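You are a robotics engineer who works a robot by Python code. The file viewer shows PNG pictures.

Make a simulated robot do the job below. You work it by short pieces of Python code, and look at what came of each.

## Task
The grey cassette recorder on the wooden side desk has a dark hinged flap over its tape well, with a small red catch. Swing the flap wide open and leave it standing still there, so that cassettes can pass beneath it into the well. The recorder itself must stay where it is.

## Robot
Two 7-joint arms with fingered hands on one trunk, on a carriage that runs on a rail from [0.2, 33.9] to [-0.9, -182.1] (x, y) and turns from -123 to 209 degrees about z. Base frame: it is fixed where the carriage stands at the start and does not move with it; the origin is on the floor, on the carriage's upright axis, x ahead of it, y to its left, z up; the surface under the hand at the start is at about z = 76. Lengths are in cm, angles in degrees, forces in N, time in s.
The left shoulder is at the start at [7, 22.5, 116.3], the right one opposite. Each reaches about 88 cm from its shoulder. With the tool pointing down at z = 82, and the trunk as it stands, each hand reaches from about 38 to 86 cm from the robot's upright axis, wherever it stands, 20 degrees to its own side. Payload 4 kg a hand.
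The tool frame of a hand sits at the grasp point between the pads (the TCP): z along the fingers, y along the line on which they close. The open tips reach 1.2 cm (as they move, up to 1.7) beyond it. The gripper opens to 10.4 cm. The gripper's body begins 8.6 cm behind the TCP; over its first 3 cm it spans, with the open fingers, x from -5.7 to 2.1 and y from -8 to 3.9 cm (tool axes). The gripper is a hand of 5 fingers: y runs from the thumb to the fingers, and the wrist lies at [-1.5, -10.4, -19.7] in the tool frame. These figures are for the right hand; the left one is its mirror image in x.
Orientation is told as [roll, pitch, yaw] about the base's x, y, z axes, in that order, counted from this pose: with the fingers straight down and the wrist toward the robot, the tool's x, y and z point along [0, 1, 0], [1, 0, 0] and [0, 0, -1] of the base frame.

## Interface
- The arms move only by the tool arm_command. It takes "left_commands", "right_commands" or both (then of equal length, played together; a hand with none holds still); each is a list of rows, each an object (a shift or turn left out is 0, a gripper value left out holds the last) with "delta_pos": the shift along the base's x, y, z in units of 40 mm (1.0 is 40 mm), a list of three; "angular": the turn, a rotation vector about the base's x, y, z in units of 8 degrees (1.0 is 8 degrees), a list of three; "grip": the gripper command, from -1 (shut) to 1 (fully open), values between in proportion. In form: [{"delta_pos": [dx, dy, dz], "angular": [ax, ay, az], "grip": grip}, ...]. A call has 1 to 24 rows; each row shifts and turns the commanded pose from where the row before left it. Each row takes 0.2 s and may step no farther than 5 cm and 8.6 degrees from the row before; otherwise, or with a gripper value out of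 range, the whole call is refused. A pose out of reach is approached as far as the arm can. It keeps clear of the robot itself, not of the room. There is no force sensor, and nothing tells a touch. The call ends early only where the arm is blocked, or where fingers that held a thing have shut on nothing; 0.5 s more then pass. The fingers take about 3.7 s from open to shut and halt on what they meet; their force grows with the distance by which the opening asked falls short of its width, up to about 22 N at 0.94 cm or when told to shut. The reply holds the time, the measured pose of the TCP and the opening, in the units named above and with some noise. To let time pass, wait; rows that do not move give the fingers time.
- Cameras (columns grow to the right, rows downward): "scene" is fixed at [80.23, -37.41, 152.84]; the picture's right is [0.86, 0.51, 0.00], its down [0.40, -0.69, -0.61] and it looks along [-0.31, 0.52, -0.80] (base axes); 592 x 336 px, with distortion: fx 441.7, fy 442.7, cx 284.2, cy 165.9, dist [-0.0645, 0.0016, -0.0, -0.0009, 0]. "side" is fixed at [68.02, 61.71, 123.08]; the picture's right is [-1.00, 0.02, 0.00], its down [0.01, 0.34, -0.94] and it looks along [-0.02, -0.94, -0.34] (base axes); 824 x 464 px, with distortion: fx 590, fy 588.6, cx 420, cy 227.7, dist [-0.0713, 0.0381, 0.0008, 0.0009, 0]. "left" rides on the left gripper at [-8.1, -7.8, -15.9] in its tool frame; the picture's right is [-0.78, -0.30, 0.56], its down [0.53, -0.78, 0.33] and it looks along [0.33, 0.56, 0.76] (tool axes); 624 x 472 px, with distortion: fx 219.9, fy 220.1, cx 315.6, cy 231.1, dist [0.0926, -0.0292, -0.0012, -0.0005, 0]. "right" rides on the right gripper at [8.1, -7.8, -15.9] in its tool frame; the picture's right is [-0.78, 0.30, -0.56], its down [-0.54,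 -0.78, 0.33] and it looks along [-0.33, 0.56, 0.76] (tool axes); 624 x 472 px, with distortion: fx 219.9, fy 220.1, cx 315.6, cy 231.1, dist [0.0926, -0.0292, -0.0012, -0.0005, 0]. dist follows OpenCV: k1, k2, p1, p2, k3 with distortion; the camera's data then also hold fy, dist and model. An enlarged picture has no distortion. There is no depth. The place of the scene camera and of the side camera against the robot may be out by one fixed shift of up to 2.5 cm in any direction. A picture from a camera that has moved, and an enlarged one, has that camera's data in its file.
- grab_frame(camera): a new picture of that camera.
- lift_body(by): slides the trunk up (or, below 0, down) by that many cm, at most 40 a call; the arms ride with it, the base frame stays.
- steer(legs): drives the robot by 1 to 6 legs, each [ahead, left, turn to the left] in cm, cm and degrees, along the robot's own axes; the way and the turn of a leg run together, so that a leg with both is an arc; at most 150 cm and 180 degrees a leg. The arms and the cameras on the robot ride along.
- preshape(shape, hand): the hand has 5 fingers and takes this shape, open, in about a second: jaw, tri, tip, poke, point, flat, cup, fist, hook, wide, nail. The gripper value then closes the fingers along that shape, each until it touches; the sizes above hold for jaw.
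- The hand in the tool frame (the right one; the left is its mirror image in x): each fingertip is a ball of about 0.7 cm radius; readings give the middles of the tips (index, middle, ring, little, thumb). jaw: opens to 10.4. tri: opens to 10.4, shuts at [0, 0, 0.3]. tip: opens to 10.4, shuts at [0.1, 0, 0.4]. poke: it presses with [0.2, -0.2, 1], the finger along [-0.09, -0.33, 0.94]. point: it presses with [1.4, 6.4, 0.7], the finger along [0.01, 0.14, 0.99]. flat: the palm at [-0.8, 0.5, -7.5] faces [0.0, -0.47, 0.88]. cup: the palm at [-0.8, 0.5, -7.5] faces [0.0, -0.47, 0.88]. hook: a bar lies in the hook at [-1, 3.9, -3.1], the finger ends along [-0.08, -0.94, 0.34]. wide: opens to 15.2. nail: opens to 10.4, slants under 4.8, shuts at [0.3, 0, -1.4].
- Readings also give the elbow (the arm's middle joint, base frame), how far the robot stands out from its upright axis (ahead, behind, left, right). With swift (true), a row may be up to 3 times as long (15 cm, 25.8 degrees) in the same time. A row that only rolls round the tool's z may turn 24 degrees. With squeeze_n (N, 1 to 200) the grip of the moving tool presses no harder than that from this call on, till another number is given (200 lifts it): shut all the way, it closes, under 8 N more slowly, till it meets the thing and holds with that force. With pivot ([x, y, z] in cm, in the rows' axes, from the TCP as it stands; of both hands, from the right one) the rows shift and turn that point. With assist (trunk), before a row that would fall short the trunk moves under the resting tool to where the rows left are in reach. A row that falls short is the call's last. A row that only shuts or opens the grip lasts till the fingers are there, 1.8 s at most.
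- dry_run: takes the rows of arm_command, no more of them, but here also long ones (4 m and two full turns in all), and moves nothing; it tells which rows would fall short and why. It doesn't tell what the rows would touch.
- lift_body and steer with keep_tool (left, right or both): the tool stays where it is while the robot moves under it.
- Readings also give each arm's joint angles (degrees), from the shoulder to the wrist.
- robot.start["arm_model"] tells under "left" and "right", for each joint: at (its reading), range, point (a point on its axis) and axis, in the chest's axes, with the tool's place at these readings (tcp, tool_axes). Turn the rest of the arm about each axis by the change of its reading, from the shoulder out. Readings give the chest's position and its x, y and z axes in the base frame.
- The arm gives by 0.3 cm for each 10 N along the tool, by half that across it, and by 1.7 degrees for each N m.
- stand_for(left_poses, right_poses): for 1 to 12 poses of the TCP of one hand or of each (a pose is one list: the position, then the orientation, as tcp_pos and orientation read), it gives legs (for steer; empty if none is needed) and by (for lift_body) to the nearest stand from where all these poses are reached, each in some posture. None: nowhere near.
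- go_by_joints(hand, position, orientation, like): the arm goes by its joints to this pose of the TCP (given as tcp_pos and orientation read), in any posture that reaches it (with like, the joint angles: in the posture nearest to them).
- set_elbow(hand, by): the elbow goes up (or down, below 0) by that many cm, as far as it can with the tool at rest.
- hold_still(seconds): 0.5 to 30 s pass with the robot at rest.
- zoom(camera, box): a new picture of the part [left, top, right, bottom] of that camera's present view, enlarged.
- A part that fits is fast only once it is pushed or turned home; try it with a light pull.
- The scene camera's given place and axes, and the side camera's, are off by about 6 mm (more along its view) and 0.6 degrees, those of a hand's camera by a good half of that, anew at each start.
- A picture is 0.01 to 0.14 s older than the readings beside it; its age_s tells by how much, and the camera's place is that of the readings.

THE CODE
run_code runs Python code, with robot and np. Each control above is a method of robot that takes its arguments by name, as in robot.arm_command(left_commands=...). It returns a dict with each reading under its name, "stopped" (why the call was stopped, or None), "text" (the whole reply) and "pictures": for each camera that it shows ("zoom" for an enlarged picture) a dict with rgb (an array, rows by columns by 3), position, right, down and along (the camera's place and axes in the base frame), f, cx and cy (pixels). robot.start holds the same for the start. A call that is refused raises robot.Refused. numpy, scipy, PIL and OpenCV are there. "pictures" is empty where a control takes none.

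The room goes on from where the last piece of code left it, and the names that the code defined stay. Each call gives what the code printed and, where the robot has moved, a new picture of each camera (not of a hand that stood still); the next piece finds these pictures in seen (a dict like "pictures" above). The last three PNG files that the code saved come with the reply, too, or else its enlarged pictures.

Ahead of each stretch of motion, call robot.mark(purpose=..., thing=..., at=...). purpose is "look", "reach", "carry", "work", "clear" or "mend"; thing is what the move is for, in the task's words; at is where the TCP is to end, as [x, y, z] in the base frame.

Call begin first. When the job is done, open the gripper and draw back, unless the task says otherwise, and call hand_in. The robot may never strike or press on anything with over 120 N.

Request:
begin()

```text
The code runs in /workdir/runs/start0.
time: 0.0
left_tcp_pos: [60.38, 20.9, 100.26]
left_orientation: [0.1, 0.0, 0.0]
left_finger_gap: 10.38
left_shape: jaw
left_fingertips: [[-0.62, 5.86, 0.29], [1.14, 5.9, 0.38], [2.76, 6.0, 0.02], [4.36, 5.7, -1.85], [-0.01, -5.99, 0.22]]
left_joint angles: [50.8, 27.9, -26.0, 105.6, 31.9, -104.2, 31.0]
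left_elbow: [31.97, 37.73, 98.13]
right_tcp_pos: [57.73, -24.0, 109.05]
right_orientation: [0.0, 0.0, 0.0]
right_finger_gap: 10.37
right_shape: jaw
right_fingertips: [[0.61, 5.82, 0.31], [-1.14, 5.91, 0.39], [-2.8, 5.87, 0.03], [-4.3, 5.76, -1.91], [0.03, -5.88, 0.25]]
right_joint angles: [76.9, 48.8, -50.1, 107.6, -119.7, 97.0, -134.4]
right_elbow: [30.26, -47.13, 112.15]
trunk travel left (down, up): [-65.8, 28.2]
robot x, y, heading: [0.15, -0.07, -0.1]
stands out: [68.0, 22.8, 56.0, 204.1]
chest position: [0.05, 0.08, 116.44]
chest axes: [[1.0, 0.0, 0.0], [0.0, 1.0, 0.0], [0.0, 0.0, 1.0]]
at 0 s; pictures: scene, right, left, side
```

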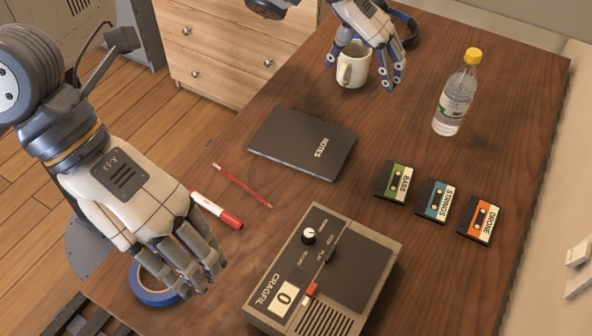

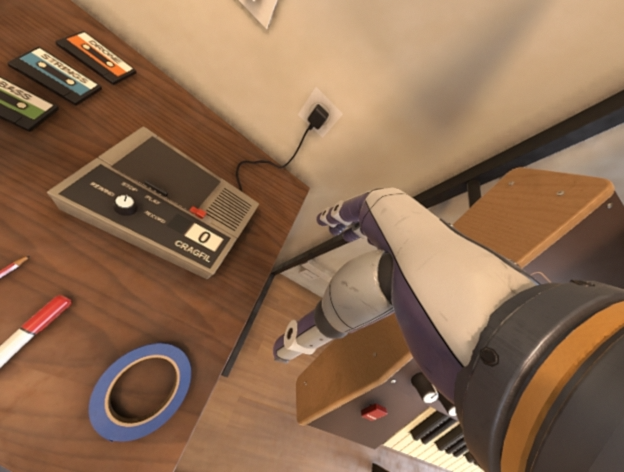

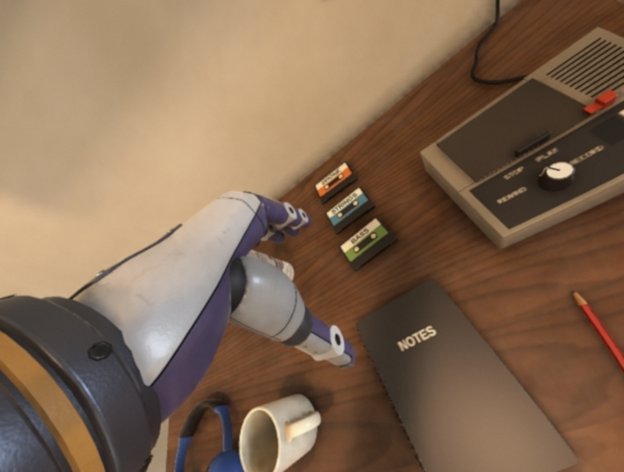

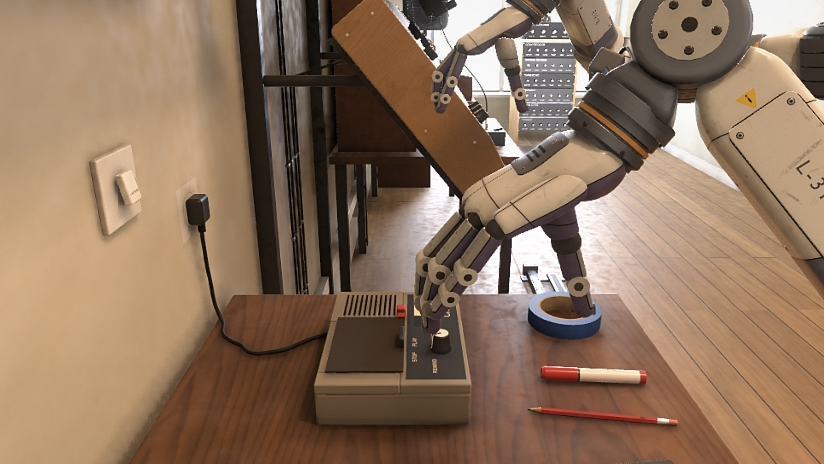

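```python
import cv2, json
from PIL import Image
print(robot.start.keys())
def save(p,name): Image.fromarray(np.asarray(p['rgb']).astype('uint8')).save(name)
z1=robot.zoom(camera='scene',box=[270,215,400,335])
z2=robot.zoom(camera='right',box=[100,140,260,260])
z3=robot.zoom(camera='left',box=[480,60,624,200])
for z,n in ((z1,'a'),(z2,'b'),(z3,'c')):
    p=z['pictures']['zoom']; print({k:v for k,v in p.items() if k!='rgb'}, p['rgb'].shape); save(p,n+'.png')
print(z1['text'])
```

```text
dict_keys(['stopped', 'text', 'time', 'left_tcp_pos', 'left_orientation', 'left_finger_gap', 'left_shape', 'left_fingertips', 'left_joint angles', 'left_elbow', 'right_tcp_pos', 'right_orientation', 'right_finger_gap', 'right_shape', 'right_fingertips', 'right_joint angles', 'right_elbow', 'trunk travel left (down, up)', 'robot x, y, heading', 'stands out', 'chest position', 'chest axes', 'pictures', 'arm_model'])
{'position': array([ 80.23, -37.41, 152.84]), 'right': array([0.8623, 0.5064, 0.    ]), 'down': array([ 0.4031, -0.6864, -0.6053]), 'along': array([-0.3065,  0.522 , -0.796 ]), 'f': 1209.3, 'cx': 154.4, 'cy': -134.3, 'age_s': 0.076} (335, 592, 3)
{'position': array([ 49.79, -15.85, 124.95]), 'right': array([ 0.2959, -0.7752,  0.5582]), 'down': array([-0.7763, -0.5357, -0.3324]), 'along': array([ 0.5566, -0.335 , -0.7602]), 'f': 879.9, 'cx': 828.0, 'cy': 356.4, 'age_s': 0.088} (471, 624, 3)
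{'position': array([ 52.7 ,  12.69, 116.14]), 'right': array([-0.2964, -0.7759, -0.5569]), 'down': array([-0.7756,  0.5358, -0.3338]), 'along': array([ 0.5574,  0.333 , -0.7605]), 'f': 784.0, 'cx': -482.7, 'cy': 573.0, 'age_s': 0.07} (471, 624, 3)
2.74 times; it has an f, cx and cy of its own
at 0 s; pictures: a.png, b.png, c.png
```

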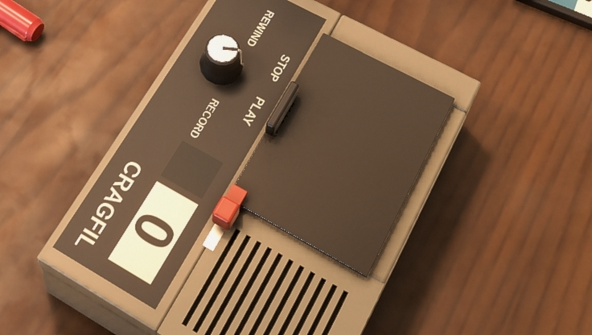

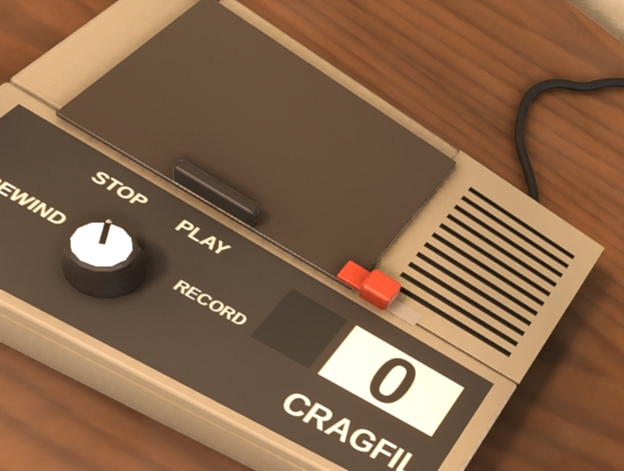

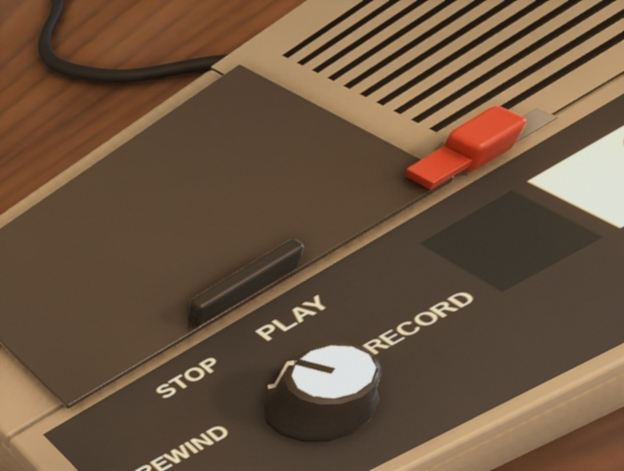

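```python
Z={}
Z['sc']=z1['pictures']['zoom'];Z['r']=z2['pictures']['zoom'];Z['l']=z3['pictures']['zoom']
def zm(cam,box,name):
    z=robot.zoom(camera=cam,box=box); p=z['pictures']['zoom']; Z[name]=p; save(p,name+'.png'); print(name,{k:v for k,v in p.items() if k!='rgb'},p['rgb'].shape); return p
zm('side',[300,280,480,430],'sd')
zm('side',[350,290,450,360],'sd2')
zm('scene',[285,240,355,310],'sc2')
print(json.dumps(robot.start['arm_model'],default=lambda o:np.asarray(o).tolist()))
```

```text
sd {'position': array([ 68.02,  61.71, 123.08]), 'right': array([-0.9998,  0.018 ,  0.    ]), 'down': array([ 0.0062,  0.3412, -0.94  ]), 'along': array([-0.017 , -0.9398, -0.3413]), 'f': 1780.8, 'cx': 503.8, 'cy': -158.5, 'age_s': 0.079} (460, 824, 3)
sd2 {'position': array([ 68.02,  61.71, 123.08]), 'right': array([-0.9998,  0.018 ,  0.    ]), 'down': array([ 0.0062,  0.3412, -0.94  ]), 'along': array([-0.017 , -0.9398, -0.3413]), 'f': 3840.4, 'cx': 542.8, 'cy': -407.0, 'age_s': 0.079} (460, 824, 3)
sc2 {'position': array([ 80.23, -37.41, 152.84]), 'right': array([0.8623, 0.5064, 0.    ]), 'down': array([ 0.4031, -0.6864, -0.6053]), 'along': array([-0.3065,  0.522 , -0.796 ]), 'f': 2083.7, 'cx': 125.5, 'cy': -349.7, 'age_s': 0.076} (335, 592, 3)
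{"left": {"at": [50.84, 27.86, -26.01, 105.56, 31.94, -104.25, 31.01], "range": [[-66.0, 170.0], [-23.0, 147.0], [-147.0, 147.0], [2.0, 144.0], [-164.0, 164.0], [-115.0, 115.0], [-172.0, 172.0]], "point": [[7.0, 15.5, 0.0], [7.0, 22.5, 0.0], [13.99, 27.27, -5.69], [31.76, 37.61, -17.85], [38.75, 33.19, -11.49], [49.98, 22.34, 3.66], [53.29, 22.34, -0.73]], "axis": [[0.0, -1.0, 0.0], [0.6315, 0.0, 0.7753], [-0.6855, -0.4673, 0.5584], [0.0486, -0.7945, -0.6053], [-0.5159, 0.4989, -0.6964], [-0.4112, -0.8574, -0.3096], [-0.6014, -0.0001, 0.7989]], "slides": [false, false, false, false, false, false, false], "tcp": [60.41, 20.84, -16.07], "tool_axes": [[-0.0005, 1.0, -0.0002], [1.0, 0.0005, -0.0005], [-0.0005, -0.0002, -1.0]]}, "right": {"at": [76.87, 48.82, -50.11, 107.64, -119.67, 97.04, -134.37], "range": [[-66.0, 170.0], [-23.0, 147.0], [-147.0, 147.0], [2.0, 144.0], [-164.0, 164.0], [-115.0, 115.0], [-172.0, 172.0]], "point": [[7.0, -15.5, 0.0], [7.0, -22.5, 0.0], [13.54, -30.18, -1.53], [30.21, -47.08, -4.1], [36.79, -40.94, 1.19], [47.24, -25.5, 12.41], [50.55, -25.5, 8.02]], "axis": [[0.0, -1.0, 0.0], [-0.2271, 0.0, -0.9739], [0.6412, -0.7527, -0.1495], [-0.2958, -0.4222, 0.8569], [0.4804, 0.7096, 0.5155], [-0.571, 0.6992, -0.4303], [0.6018, 0.0, -0.7986]], "slides": [false, false, false, false, false, false, false], "tcp": [57.68, -24.0, -7.31], "tool_axes": [[-0.0002, 1.0, -0.0001], [1.0, 0.0002, 0.0], [0.0, -0.0001, -1.0]]}}
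at 0 s; pictures: sd.png, sd2.png, sc2.png
```

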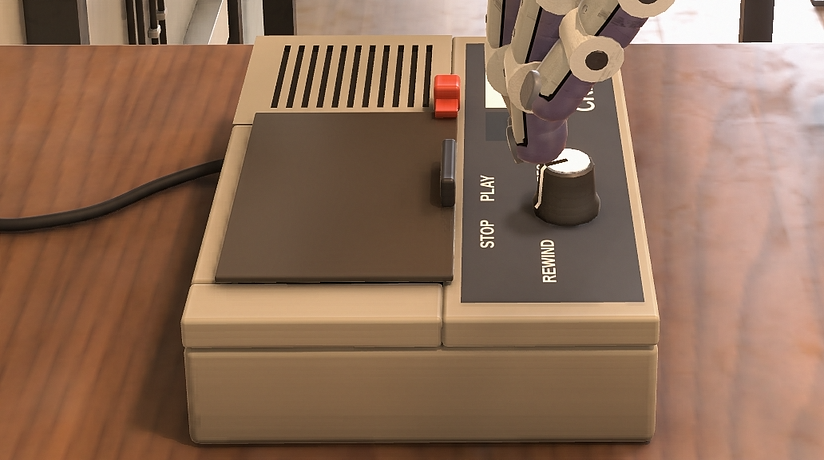

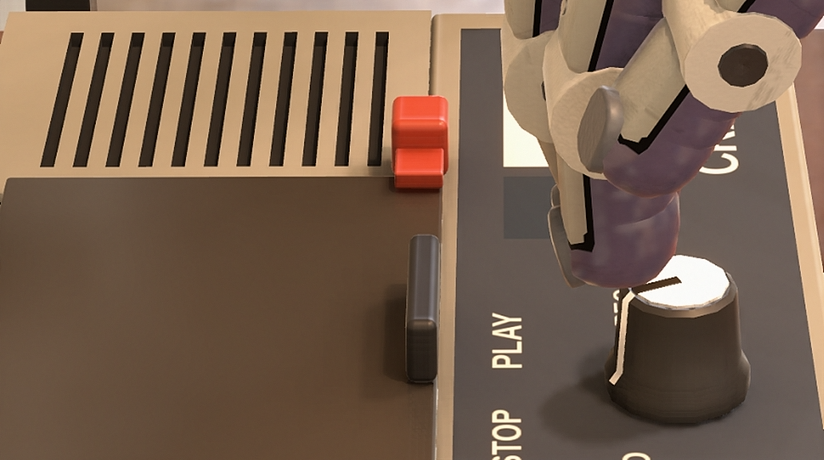

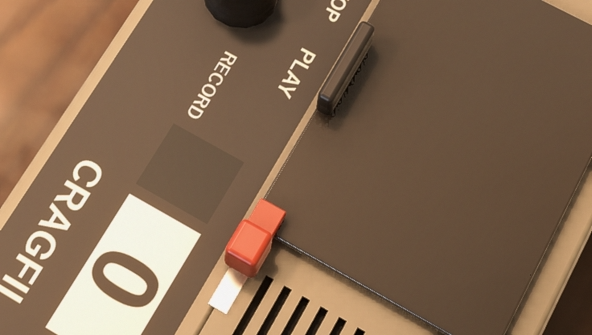

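```python
from scipy.optimize import least_squares
from scipy.spatial.transform import Rotation as Rot
def ray(p,uv):
    d=np.array(p['along'])+np.array(p['right'])*(uv[0]-p['cx'])/p['f']+np.array(p['down'])*(uv[1]-p['cy'])/p['f']
    return np.array(p['position'],float),d/np.linalg.norm(d)
def tri(obs):
    A=np.zeros((3,3));b=np.zeros(3)
    for p,uv in obs:
        o,d=ray(p,uv);M=np.eye(3)-np.outer(d,d);A+=M;b+=M@o
    X=np.linalg.solve(A,b)
    return X,[float(np.round(np.linalg.norm(np.cross(X-ray(p,uv)[0],ray(p,uv)[1])),2)) for p,uv in obs]
P={'FL':{'sc':(323,33),'r':(57,115),'l':(68,405),'sd':(452,279)},
'BL':{'sc':(455,98),'sd':(215,278)},
'BR':{'sc':(370,277),'r':(455,163),'l':(240,66),'sd':(256,113)},
'dBL':{'sc':(197,203),'r':(357,326),'l':(528,182),'sd':(486,108)},
'dFL':{'sc':(158,181),'r':(319,371),'l':(620,228)},
'dBR':{'sc':(148,284),'r':(464,389)},
'dFR':{'sc':(108,259),'r':(432,435)},
'pBL':{'sc':(326,18),'r':(19,105),'l':(45,435),'sd':(461,302)},
'pBR':{'sc':(153,309),'r':(493,383),'sd':(466,43)},
'knob':{'sc':(222,48),'r':(101,243),'l':(334,371),'sd':(569,161)},
}
for k,o in P.items():
    print(k,tri([(Z[c],uv) for c,uv in o.items()]), tri([(Z[c],o[c]) for c in 'rl']) if 'r' in o and 'l' in o else '')
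zm('right',[40,120,270,285],'r0');zm('left',[410,20,624,255],'l0');zm('scene',[230,195,420,336],'sc0')
```

```text
FL (array([69.02254572,  2.23239995, 82.63935617]), [0.79, 0.54, 0.41, 0.59]) (array([68.83568514,  2.38074872, 82.03463095]), [0.12, 0.12])
BL (array([78.67553993,  1.8808792 , 83.25204661]), [0.44, 0.44]) 
BR (array([ 78.18080557, -10.87542348,  82.61154169]), [0.95, 0.7, 0.53, 0.84]) (array([ 77.79019918, -10.67520725,  82.1713653 ]), [0.11, 0.11])
dBL (array([ 67.55067921, -11.89148035,  82.37631468]), [0.72, 0.45, 0.51, 0.7]) (array([ 67.37295951, -11.78674036,  81.75757801]), [0.05, 0.05])
dFL (array([ 64.90141686, -11.74335565,  81.38266716]), [0.46, 0.21, 0.35]) (array([ 64.53248452, -11.71140441,  81.85295036]), [0.01, 0.01])
dBR (array([ 67.82129449, -17.24853543,  80.50057872]), [0.13, 0.13]) 
dFR (array([ 64.97829877, -17.18318358,  80.50841258]), [0.14, 0.14]) 
pBL (array([68.63316683,  3.47172646, 82.39883214]), [0.83, 0.52, 0.49, 0.61]) (array([68.43102677,  3.63140519, 81.73011064]), [0.07, 0.07])
pBR (array([ 68.54757035, -18.62710794,  82.68684497]), [0.68, 0.71, 0.46]) 
knob (array([64.26382095, -3.04678517, 84.76180818]), [0.79, 0.4, 0.45, 0.62]) (array([64.0693795 , -2.9047219 , 84.22741674]), [0.04, 0.04])
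r0 {'position': array([ 49.79, -15.85, 124.95]), 'right': array([ 0.2959, -0.7752,  0.5582]), 'down': array([-0.7763, -0.5357, -0.3324]), 'along': array([ 0.5566, -0.335 , -0.7602]), 'f': 641.1, 'cx': 750.8, 'cy': 315.2, 'age_s': 0.088} (471, 624, 3)
l0 {'position': array([ 52.7 ,  12.69, 116.14]), 'right': array([-0.2964, -0.7759, -0.5569]), 'down': array([-0.7756,  0.5358, -0.3338]), 'along': array([ 0.5574,  0.333 , -0.7605]), 'f': 459.2, 'cx': -82.7, 'cy': 421.9, 'age_s': 0.07} (471, 624, 3)
sc0 {'position': array([ 80.23, -37.41, 152.84]), 'right': array([0.8623, 0.5064, 0.    ]), 'down': array([ 0.4031, -0.6864, -0.6053]), 'along': array([-0.3065,  0.522 , -0.796 ]), 'f': 1029.7, 'cx': 198.7, 'cy': -67.9, 'age_s': 0.076} (335, 592, 3)
at 0 s; pictures: r0.png, l0.png, sc0.png
```

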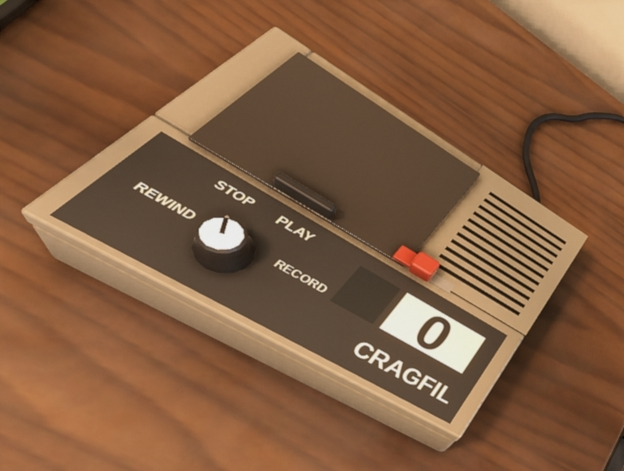

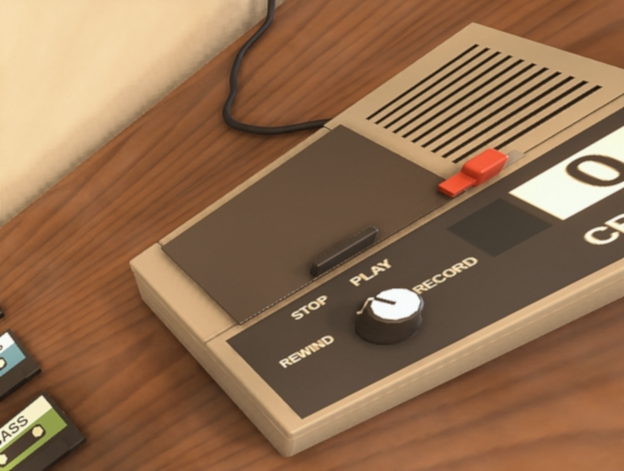

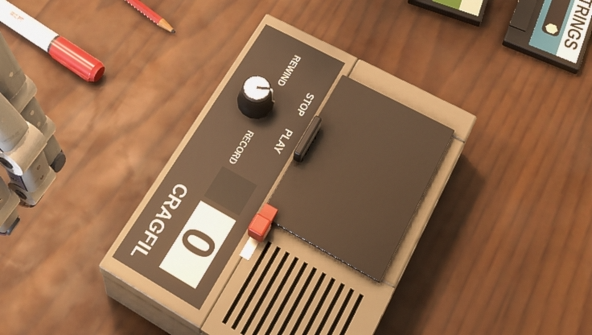

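```python
zm('right',[135,168,215,228],'r2');zm('left',[505,80,624,170],'l2');zm('scene',[275,235,375,315],'sc3')
```

```text
r2 {'position': array([ 49.79, -15.85, 124.95]), 'right': array([ 0.2959, -0.7752,  0.5582]), 'down': array([-0.7763, -0.5357, -0.3324]), 'along': array([ 0.5566, -0.335 , -0.7602]), 'f': 1765.0, 'cx': 1398.0, 'cy': 493.3, 'age_s': 0.088} (471, 624, 3)
l2 {'position': array([ 52.7 ,  12.69, 116.14]), 'right': array([-0.2964, -0.7759, -0.5569]), 'down': array([-0.7756,  0.5358, -0.3338]), 'along': array([ 0.5574,  0.333 , -0.7605]), 'f': 1222.2, 'cx': -987.9, 'cy': 785.4, 'age_s': 0.07} (471, 624, 3)
sc3 {'position': array([ 80.23, -37.41, 152.84]), 'right': array([0.8623, 0.5064, 0.    ]), 'down': array([ 0.4031, -0.6864, -0.6053]), 'along': array([-0.3065,  0.522 , -0.796 ]), 'f': 1819.3, 'cx': 125.9, 'cy': -284.6, 'age_s': 0.076} (335, 592, 3)
at 0 s; pictures: r2.png, l2.png, sc3.png
```

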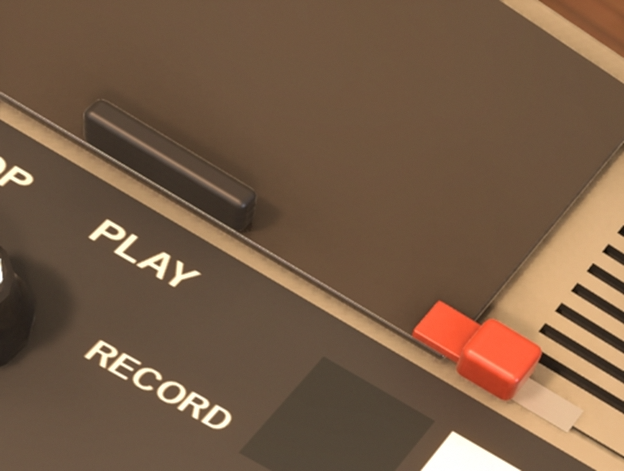

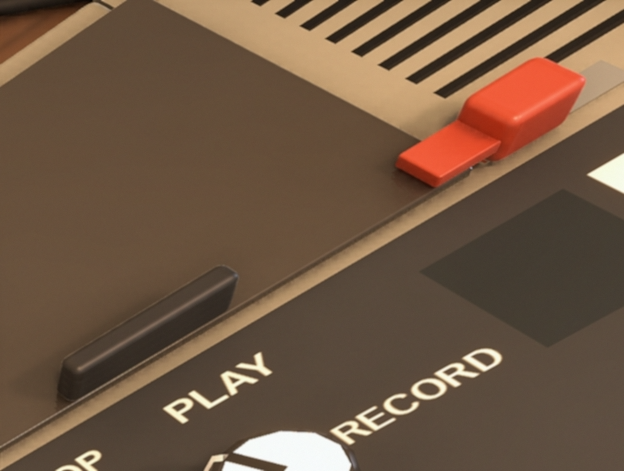

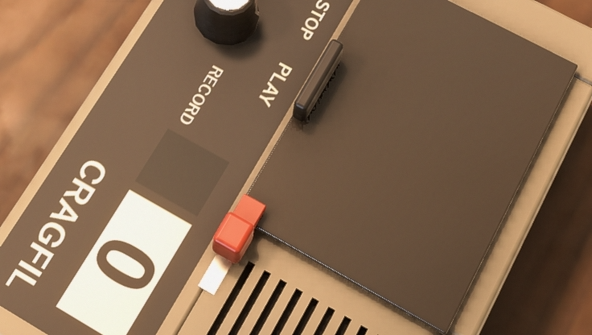

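```python
camof={'sc':'S','sc0':'S','sc2':'S','sc3':'S','r':'R','r0':'R','r2':'R','l':'L','l0':'L','l2':'L','sd':'D','sd2':'D'}
P['BL'].update({'r0':(299,53),'l0':(162,247)})
P['BL']['sc3']=(577,65);P['BR']['sc3']=(449,334)
P['dBL'].update({'r2':(452,432),'l2':(588,175),'sc3':(191,224),'sd2':(504,166)})
P['dFL'].update({'sc3':(130,190)})
P['pFL']={'r0':(51,215),'l0':(301,418),'sc0':(266,25),'sd':(644,302)}
P['pFR']={'r0':(450,423),'sc0':(113,259)}
P['sqBL']={'r2':(324,357),'l2':(420,271),'sc3':(228,163),'sd2':(504,238)}
P['sqFL']={'r2':(240,452),'l2':(548,347),'sc3':(169,129)}
P['sqBR']={'r2':(434,421),'l2':(563,189),'sc3':(197,215),'sd2':(504,177)}
P['tongBL']={'r2':(440,300),'l2':(398,156),'sc3':(265,205),'sd2':(396,176)}
P['tongFL']={'r2':(414,331),'l2':(437,177),'sc3':(244,194),'sd2':(442,176)}
P['catchtop']={'r2':(502,356),'l2':(526,89),'sc3':(233,232),'sd2':(420,108)}
P['trackBR']={'r2':(583,411),'l2':(604,61),'sc3':(215,294)}
P['trackFR']={'r2':(567,432),'sc3':(199,285)}
P['ribL']={'r2':(96,107),'l2':(70,364),'sc3':(338,42),'sd2':(422,321)}
P['ribR']={'r2':(247,198),'l2':(229,270),'sc3':(300,106),'sd2':(424,237)}
P['bodyBL']={'r0':(276,27),'l0':(130,261),'sc0':(477,117),'sd':(181,319)}
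P['bodyFL']={'r0':(22,211),'l0':(291,441),'sc0':(267,15),'sd':(659,318)}
P['bodyBR']={'r0':(588,236),'l0':(474,23),'sd':(256,36)}
names=list(P);cams=['S','D','R','L']
def adj(p,c6):
    Rm=Rot.from_rotvec(np.radians(c6[3:])).as_matrix();q=dict(p)
    q['position']=np.array(p['position'])+c6[:3]
    for k in('right','down','along'):q[k]=Rm@np.array(p[k])
    return q
def proj(p,X):
    d=np.asarray(X,float)-p['position'];z=d@p['along']
    return np.stack([p['cx']+p['f']*(d@p['right'])/z,p['cy']+p['f']*(d@p['down'])/z],-1)
X0=np.array([tri([(Z[c],uv) for c,uv in P[k].items()])[0] for k in names])
sig={'S':[1.5]*3+[.6]*3,'D':[1.5]*3+[.6]*3,'R':[.3]*3+[.3]*3,'L':[.3]*3+[.3]*3}
flat=['dBL','dFL','dBR','dFR','pBL','pBR','pFL','pFR','sqBL','sqFL','sqBR']
def res(x):
    C={c:x[6*i:6*i+6] for i,c in enumerate(cams)};X=x[24:].reshape(-1,3);r=[]
    A={z:adj(Z[z],C[camof[z]]) for z in camof}
    for k,Xk in zip(names,X):
        for c,uv in P[k].items(): r+=list((proj(A[c],Xk)-uv)/1.5)
    for c in cams:r+=list(C[c]/sig[c])
    zz=np.array([X[names.index(k),2] for k in flat]);r+=list((zz-zz.mean())/0.03)
    return np.array(r)
s=least_squares(res,np.r_[np.zeros(24),X0.ravel()],loss='soft_l1')
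np.set_printoptions(precision=2,suppress=True,linewidth=150)
C={c:s.x[6*i:6*i+6] for i,c in enumerate(cams)};print(C,np.sqrt(np.mean(s.fun**2)),np.abs(s.fun).max())
W=dict(zip(names,s.x[24:].reshape(-1,3)))
for k in W:print(k,W[k])
```

```text
{'S': array([-0.19,  0.23, -1.36,  0.23,  0.62,  0.09]), 'D': array([ 0.24, -0.12, -1.37,  0.1 ,  0.34, -0.04]), 'R': array([-0.04, -0.03,  0.18,  0.07, -0.17, -0.06]), 'L': array([ 0.04,  0.03, -0.07, -0.07, -0.02,  0.08])} 0.624108040609364 5.114892554576234
FL [68.93  2.45 82.08]
BL [78.09  2.38 82.13]
BR [ 78.05 -10.69  82.12]
dBL [ 67.48 -11.73  81.83]
dFL [ 64.64 -11.71  81.83]
dBR [ 67.36 -17.33  81.83]
dFR [ 64.6  -17.26  81.83]
pBL [68.54  3.68 81.83]
pBR [ 68.39 -18.35  81.83]
knob [64.17 -2.87 84.2 ]
pFL [61.59  3.73 81.83]
pFR [ 61.47 -18.34  81.83]
sqBL [67.51 -8.67 81.83]
sqFL [64.63 -8.64 81.83]
sqBR [ 67.49 -11.29  81.83]
tongBL [69.79 -9.86 82.65]
tongFL [68.83 -9.85 82.64]
catchtop [ 69.27 -11.66  83.23]
trackBR [ 69.59 -13.77  81.86]
trackFR [ 68.92 -13.76  81.87]
ribL [69.15 -2.43 83.56]
ribR [69.13 -5.74 83.53]
bodyBL [79.12  4.52 81.73]
bodyFL [61.1   4.67 81.74]
bodyBR [ 78.99 -19.51  81.71]
at 0 s; pictures: none, as the robot has not moved
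```

```python
robot.mark(purpose='reach',thing='the small red catch',at=[69.3,-11.7,83.1])
r=robot.preshape(shape='tip',hand='right')
print(r['text'])
zm('side',[400,0,600,130],'h1');zm('scene',[60,130,280,330],'h2')
```

```text
time: 0.9
left_tcp_pos: [60.37, 20.89, 100.27]
left_orientation: [0.1, 0.0, 0.0]
left_finger_gap: 10.38
left_shape: jaw
left_fingertips: [[-0.62, 5.86, 0.29], [1.14, 5.9, 0.38], [2.76, 6.0, 0.02], [4.36, 5.7, -1.85], [-0.01, -5.99, 0.22]]
left_joint angles: [50.8, 27.9, -26.0, 105.6, 31.9, -104.2, 31.0]
left_elbow: [31.97, 37.73, 98.13]
right_tcp_pos: [57.72, -24.01, 109.05]
right_orientation: [0.0, 0.0, 0.0]
right_finger_gap: 10.33
right_shape: tip
right_fingertips: [[0.07, 5.79, 0.32], [-0.95, -0.38, -4.2], [-2.51, -0.83, -5.0], [-3.65, -0.8, -5.62], [0.03, -5.88, 0.25]]
right_joint angles: [76.9, 48.8, -50.1, 107.7, -119.7, 97.0, -134.3]
right_elbow: [30.26, -47.13, 112.15]
trunk travel left (down, up): [-65.8, 28.2]
robot x, y, heading: [0.15, -0.07, -0.1]
stands out: [68.0, 22.8, 56.0, 204.1]
chest position: [0.05, 0.08, 116.44]
chest axes: [[1.0, 0.0, 0.0], [0.0, 1.0, 0.0], [0.0, 0.0, 1.0]]
h1 {'position': array([ 68.02,  61.71, 123.08]), 'right': array([-1.  ,  0.02,  0.  ]), 'down': array([ 0.01,  0.34, -0.94]), 'along': array([-0.02, -0.94, -0.34]), 'f': 2028.5, 'cx': 132.7, 'cy': 797.4, 'age_s': 0.076} (460, 824, 3)
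h2 {'position': array([ 80.23, -37.41, 152.84]), 'right': array([0.86, 0.51, 0.  ]), 'down': array([ 0.4 , -0.69, -0.61]), 'along': array([-0.31,  0.52, -0.8 ]), 'f': 723.0, 'cx': 487.4, 'cy': 59.5, 'age_s': 0.072} (335, 592, 3)
at 1 s; pictures: scene, side, h1.png, h2.png
```

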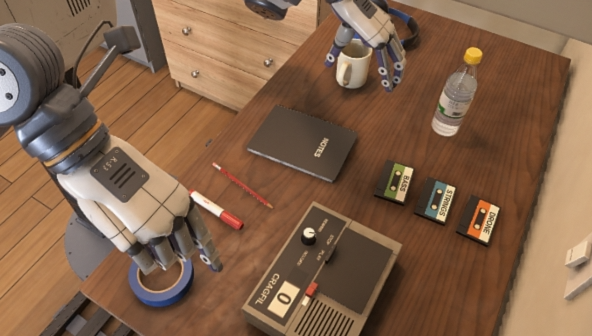

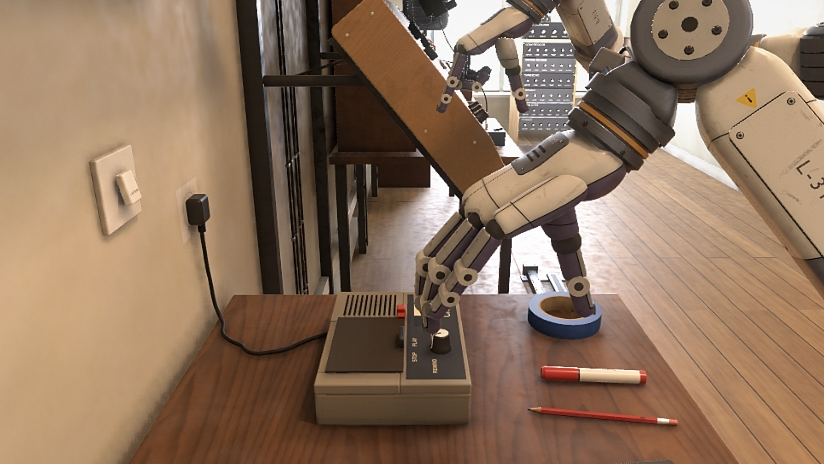

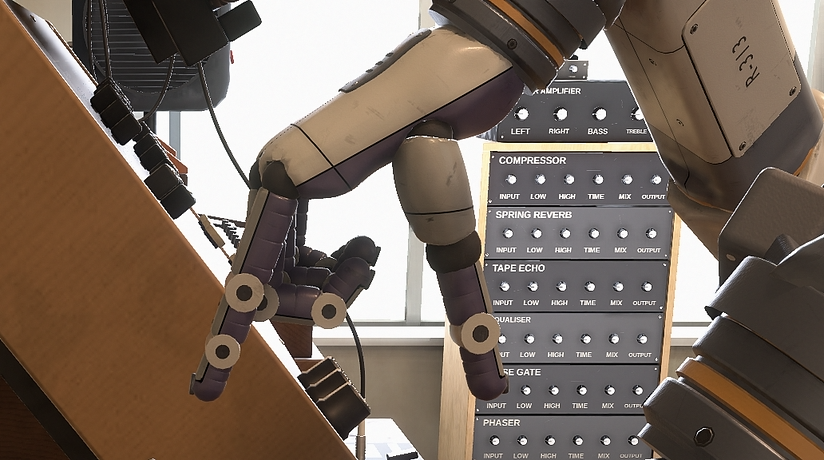

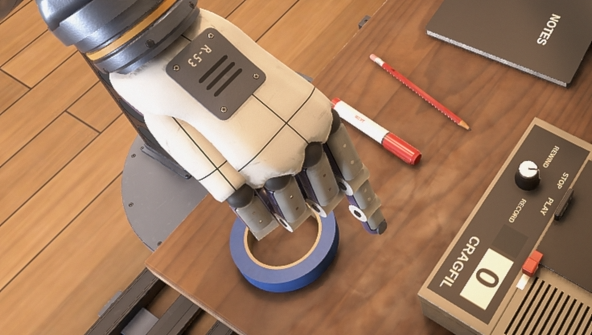

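```python
R0=np.array([[0,1,0],[1,0,0],[0,0,-1.]]).T
def toolR(o): return Rot.from_euler('xyz',o,degrees=True).as_matrix()@R0
def tips(r,h='right'): return np.array(r[h+'_tcp_pos'])+np.array(r[h+'_fingertips'])@toolR(r[h+'_orientation']).T
T=tips(r);print(T)
print(proj(adj(Z['h1'],C['D']),T[[0,4]]),proj(adj(Z['h2'],C['S']),T[[0,4]]))
TL=tips(r,'left');print(proj(adj(Z['sd2'],C['D']),TL))
def onz(p,uv,z):
    o,d=ray(p,uv);return o+d*(z-o[2])/d[2]
print('desk back',onz(adj(Z['r0'],C['R']),(492,1),76),onz(adj(Z['r0'],C['R']),(622,106),76))
def g(gap): return float(np.clip(gap/10.4*2-1,-1,1))
def rows_from(p0,o0,way):
    # way: list of (pos, euler, gap)
    rows=[];p=np.array(p0,float);Ro=Rot.from_euler('xyz',o0,degrees=True)
    for q,o,gap in way:
        Rn=Rot.from_euler('xyz',o,degrees=True)
        row={'delta_pos':((np.array(q)-p)/4).tolist(),'angular':(np.degrees((Rn*Ro.inv()).as_rotvec())/8).tolist()}
        if gap is not None: row['grip']=g(gap)
        rows.append(row);p=np.array(q,float);Ro=Rn
    return rows
way=[([69.3,-11.7,87],[0,0,0],3),([69.3,-11.7,83.2],[0,0,0],3),([69.2,-4.1,83.4],[0,0,0],3),([72,-4.1,89],[0,0,0],3),([82,-4.1,90],[0,-20,0],3)]
print(robot.dry_run(right_commands=rows_from(r['right_tcp_pos'],r['right_orientation'],way))['text'])
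```

```text
[[ 63.51 -23.94 108.73]
 [ 57.34 -24.96 113.25]
 [ 56.89 -26.52 114.05]
 [ 56.92 -27.66 114.67]
 [ 51.84 -23.98 108.8 ]]
[[206.23 387.92]
 [484.06 386.96]] [[374.09 225.55]
 [235.42 145.58]]
[[ 636.52  111.07]
 [ 639.27  188.8 ]
 [ 636.93  230.75]
 [ 673.86  150.2 ]
 [1628.75  126.25]]
desk back [98.9  -1.46 76.  ] [ 98.3  -16.16  76.  ]
every row is in reach
right fingertips at the last pose, as now bent (base frame): [[87.5, -4.0, 91.7], [80.2, -5.0, 93.8], [79.5, -6.6, 94.4], [79.3, -7.8, 95.0], [76.5, -4.1, 87.8]]
at 1 s; pictures: scene, side
```

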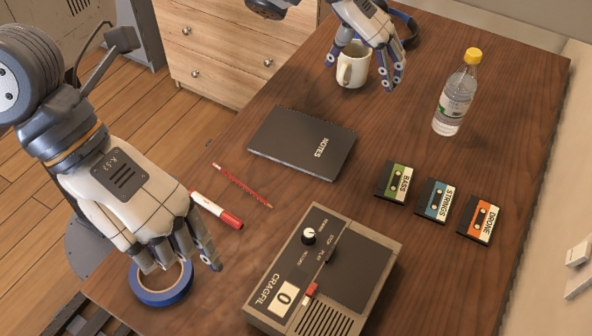

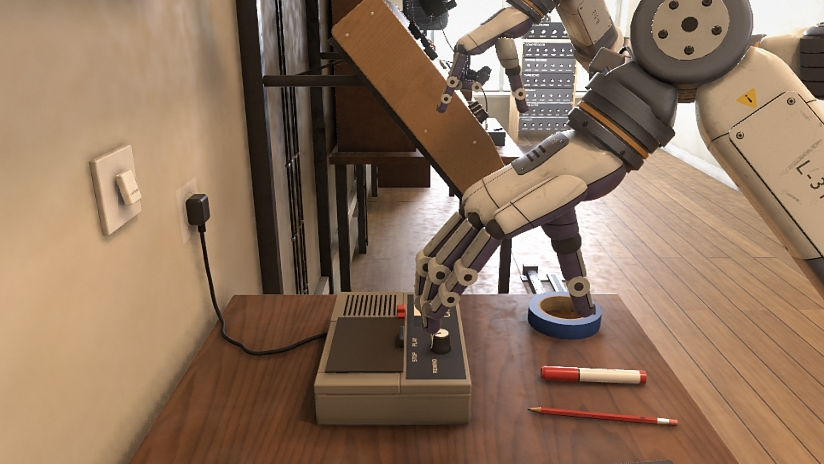

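```python
def ease(n): 
    t=np.arange(1,n+1)/n; return t*t*(3-2*t)
p0=np.array(r['right_tcp_pos']);p2=np.array([69.27,-11.7,86.0]);p1=np.array([68.0,-13.0,95.0])
way=[((1-t)**2*p0+2*t*(1-t)*p1+t*t*p2,[0,0,0],2.8) for t in ease(14)]
r=robot.arm_command(right_commands=rows_from(p0,r['right_orientation'],way))
def show(r,h='right'):
    print(r['stopped'],r['time'],{k:r[k] for k in r if k.startswith(h)});print(tips(r,h)[[0,4]])
show(r)
zm('side',[350,260,450,350],'a');zm('right',[230,190,390,320],'b')
```

```text
None 4.0 {'right_tcp_pos': [69.3, -11.63, 85.99], 'right_orientation': [0.0, 0.0, 0.0], 'right_finger_gap': 2.93, 'right_shape': 'tip', 'right_fingertips': [[-0.02, 2.14, 0.35], [-0.85, -0.41, -4.7], [-2.5, -0.72, -5.48], [-3.75, -0.79, -6.25], [0.0, -2.19, 0.31]], 'right_joint angles': [63.7, 25.0, -66.0, 78.3, -143.4, 71.2, -130.0], 'right_elbow': [35.74, -35.28, 103.16], "right joints allow a turn about the tool's z of": [90.0, -30.0]}
[[ 71.44 -11.65  85.64]
 [ 67.11 -11.63  85.68]]
a {'position': array([ 68.02,  61.71, 123.08]), 'right': array([-1.  ,  0.02,  0.  ]), 'down': array([ 0.01,  0.34, -0.94]), 'along': array([-0.02, -0.94, -0.34]), 'f': 2993.8, 'cx': 513.9, 'cy': -164.6, 'age_s': 0.08} (460, 824, 3)
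b {'position': array([ 61.36,  -3.51, 102.02]), 'right': array([ 0.3 , -0.78,  0.56]), 'down': array([-0.78, -0.53, -0.33]), 'along': array([ 0.56, -0.33, -0.76]), 'f': 805.5, 'cx': 331.5, 'cy': 149.8, 'age_s': 0.089} (471, 624, 3)
at 4 s; pictures: scene, right, side, a.png, b.png
```

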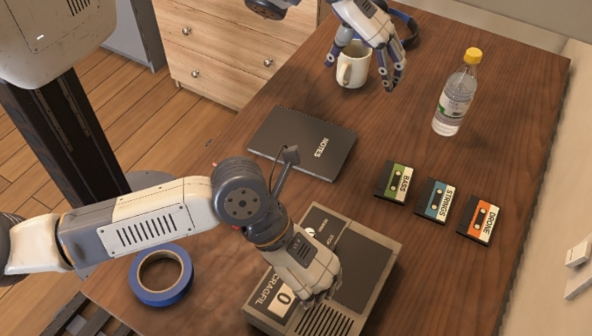

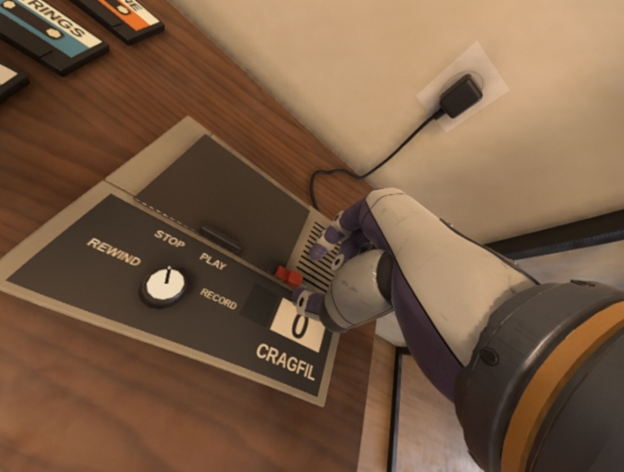

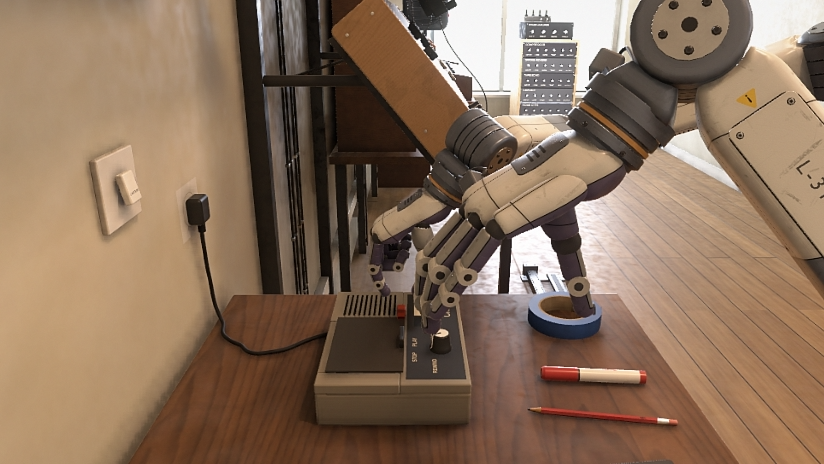

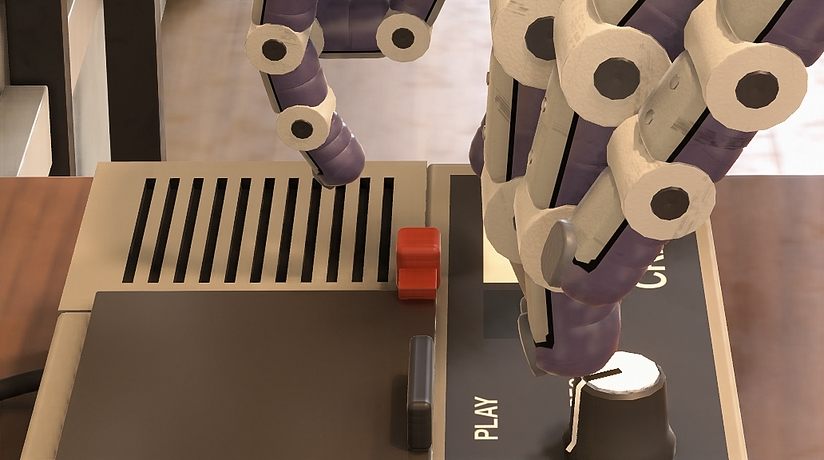

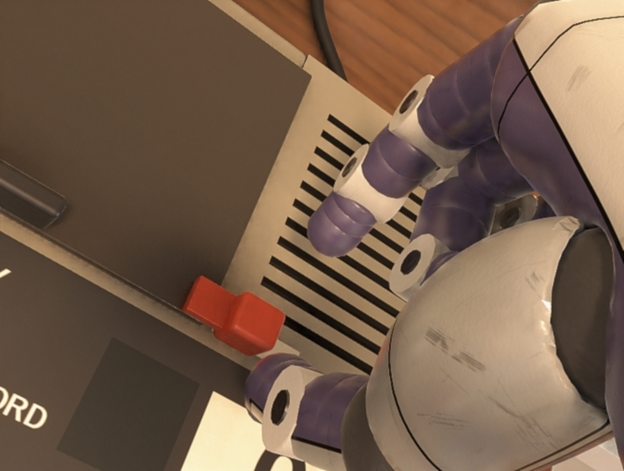

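```python
Z['rb']=Z['b'];Z['sa']=Z['a']
T=tips(r)[[0,4]]
print(proj(adj(Z['a'],C['D']),T),proj(adj(Z['b'],C['R']),T))
for k in ['tongBL','tongFL','catchtop','dBL','sqBL','sqFL','BR','ribR']:print(k,proj(adj(Z['b'],C['R']),W[k]))
zm('right',[0,100,400,410],'rc');zm('left',[505,40,624,170],'lc');zm('right',[180,210,300,300],'rd')
print(proj(adj(Z['lc'],C['L']),T))
for k in W:print(k,proj(adj(Z['rc'],C['R']),W[k]))
```

```text
[[338.15 159.47]
 [498.01 158.  ]] [[333.28 227.62]
 [278.44 383.44]]
tongBL [201.53 274.26]
tongFL [187.15 305.84]
catchtop [259.45 318.81]
dBL [213.36 388.79]
sqBL [114.91 335.49]
sqFL [ 59.82 445.24]
BR [309.99  76.91]
ribR [ 63.83 207.09]
rc {'position': array([ 61.36,  -3.51, 102.02]), 'right': array([ 0.3 , -0.78,  0.56]), 'down': array([-0.78, -0.53, -0.33]), 'along': array([ 0.56, -0.33, -0.76]), 'f': 349.1, 'cx': 484.1, 'cy': 200.0, 'age_s': 0.089} (471, 624, 3)
lc {'position': array([ 52.7 ,  12.68, 116.15]), 'right': array([-0.3 , -0.78, -0.56]), 'down': array([-0.78,  0.54, -0.33]), 'along': array([ 0.56,  0.33, -0.76]), 'f': 833.5, 'cx': -579.3, 'cy': 685.4, 'age_s': 0.071} (471, 624, 3)
rd {'position': array([ 61.36,  -3.51, 102.02]), 'right': array([ 0.3 , -0.78,  0.56]), 'down': array([-0.78, -0.53, -0.33]), 'along': array([ 0.56, -0.33, -0.76]), 'f': 1159.7, 'cx': 699.5, 'cy': 111.0, 'age_s': 0.089} (471, 624, 3)
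[[413.3  117.94]
 [563.16 179.43]]
FL [212.62 153.06]
BL [316.48  54.12]
BR [474.78 168.41]
dBL [432.9  303.58]
dFL [414.01 349.97]
dBR [501.11 341.35]
dFR [488.56 385.07]
pBL [180.82 146.29]
pBR [516.2  332.43]
knob [258.69 280.5 ]
pFL [ 36.48 272.52]
pFR [487.42 448.78]
sqBL [390.23 280.48]
sqFL [366.36 328.04]
sqBR [427.03 300.29]
tongBL [427.77 253.94]
tongFL [421.54 267.63]
catchtop [452.88 273.25]
trackBR [469.89 287.12]
trackFR [466.62 296.31]
ribL [311.97 191.76]
ribR [368.09 224.83]
bodyBL [293.32  27.46]
bodyFL [ -7.28 272.9 ]
bodyBR [554.27 218.96]
at 4 s; pictures: rc.png, lc.png, rd.png
```

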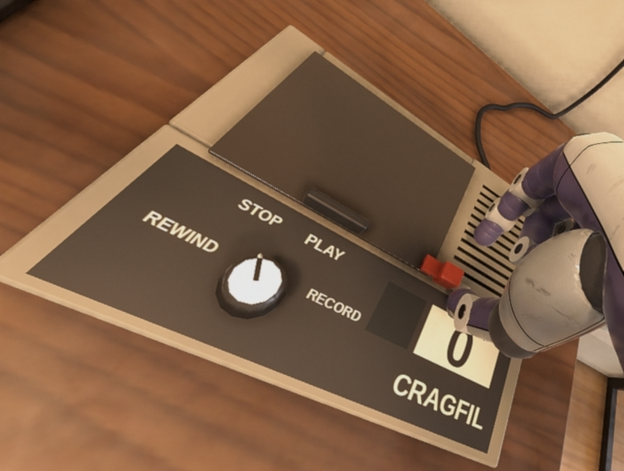

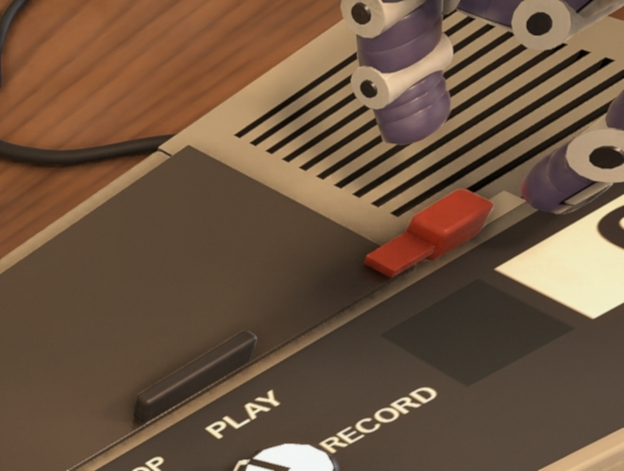

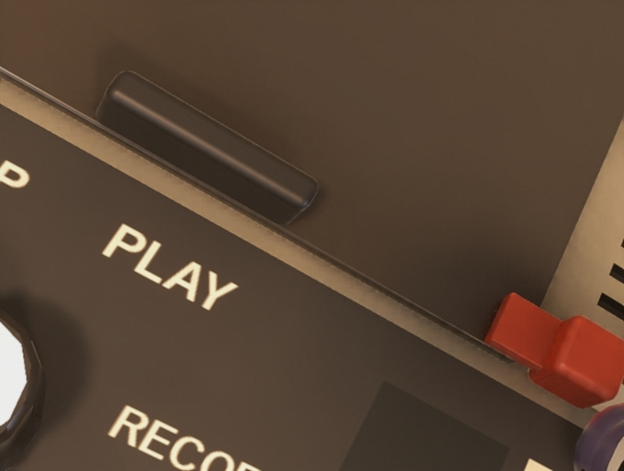

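```python
p0=np.array(r['right_tcp_pos']);p1=np.array([69.25,-11.7,83.1])
way=[(p0+(p1-p0)*t,[0,0,0],2.3) for t in ease(4)]+[(p1,[0,0,0],0)]
r=robot.arm_command(right_commands=rows_from(p0,r['right_orientation'],way),squeeze_n=5)
show(r)
zm('side',[350,270,450,350],'a');zm('right',[230,190,390,320],'b');zm('left',[505,40,624,170],'c')
```

```text
None 6.5 {'right_tcp_pos': [69.33, -11.69, 83.12], 'right_orientation': [0.0, 0.0, 0.0], 'right_finger_gap': 0.69, 'right_shape': 'tip', 'right_fingertips': [[0.02, 1.18, 0.36], [-0.87, -0.35, -5.09], [-2.5, -0.7, -5.94], [-3.56, -0.66, -6.66], [0.01, -1.08, 0.31]], 'right_joint angles': [61.7, 24.7, -67.3, 76.6, -145.0, 67.9, -129.2], 'right_elbow': [35.25, -34.95, 101.85], "right joints allow a turn about the tool's z of": [90.0, -30.0]}
[[ 70.51 -11.67  82.76]
 [ 68.25 -11.68  82.81]]
a {'position': array([ 68.02,  61.71, 123.08]), 'right': array([-1.  ,  0.02,  0.  ]), 'down': array([ 0.01,  0.34, -0.94]), 'along': array([-0.02, -0.94, -0.34]), 'f': 3366.4, 'cx': 526.6, 'cy': -242.3, 'age_s': 0.081} (460, 824, 3)
b {'position': array([61.33, -3.74, 99.04]), 'right': array([ 0.3 , -0.78,  0.56]), 'down': array([-0.78, -0.53, -0.33]), 'along': array([ 0.56, -0.33, -0.76]), 'f': 805.5, 'cx': 331.5, 'cy': 149.8, 'age_s': 0.09} (471, 624, 3)
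c {'position': array([ 52.66,  12.69, 116.17]), 'right': array([-0.3 , -0.78, -0.56]), 'down': array([-0.78,  0.54, -0.33]), 'along': array([ 0.56,  0.33, -0.76]), 'f': 833.5, 'cx': -579.3, 'cy': 685.4, 'age_s': 0.072} (471, 624, 3)
at 6 s; pictures: scene, right, side, a.png, b.png, c.png
```

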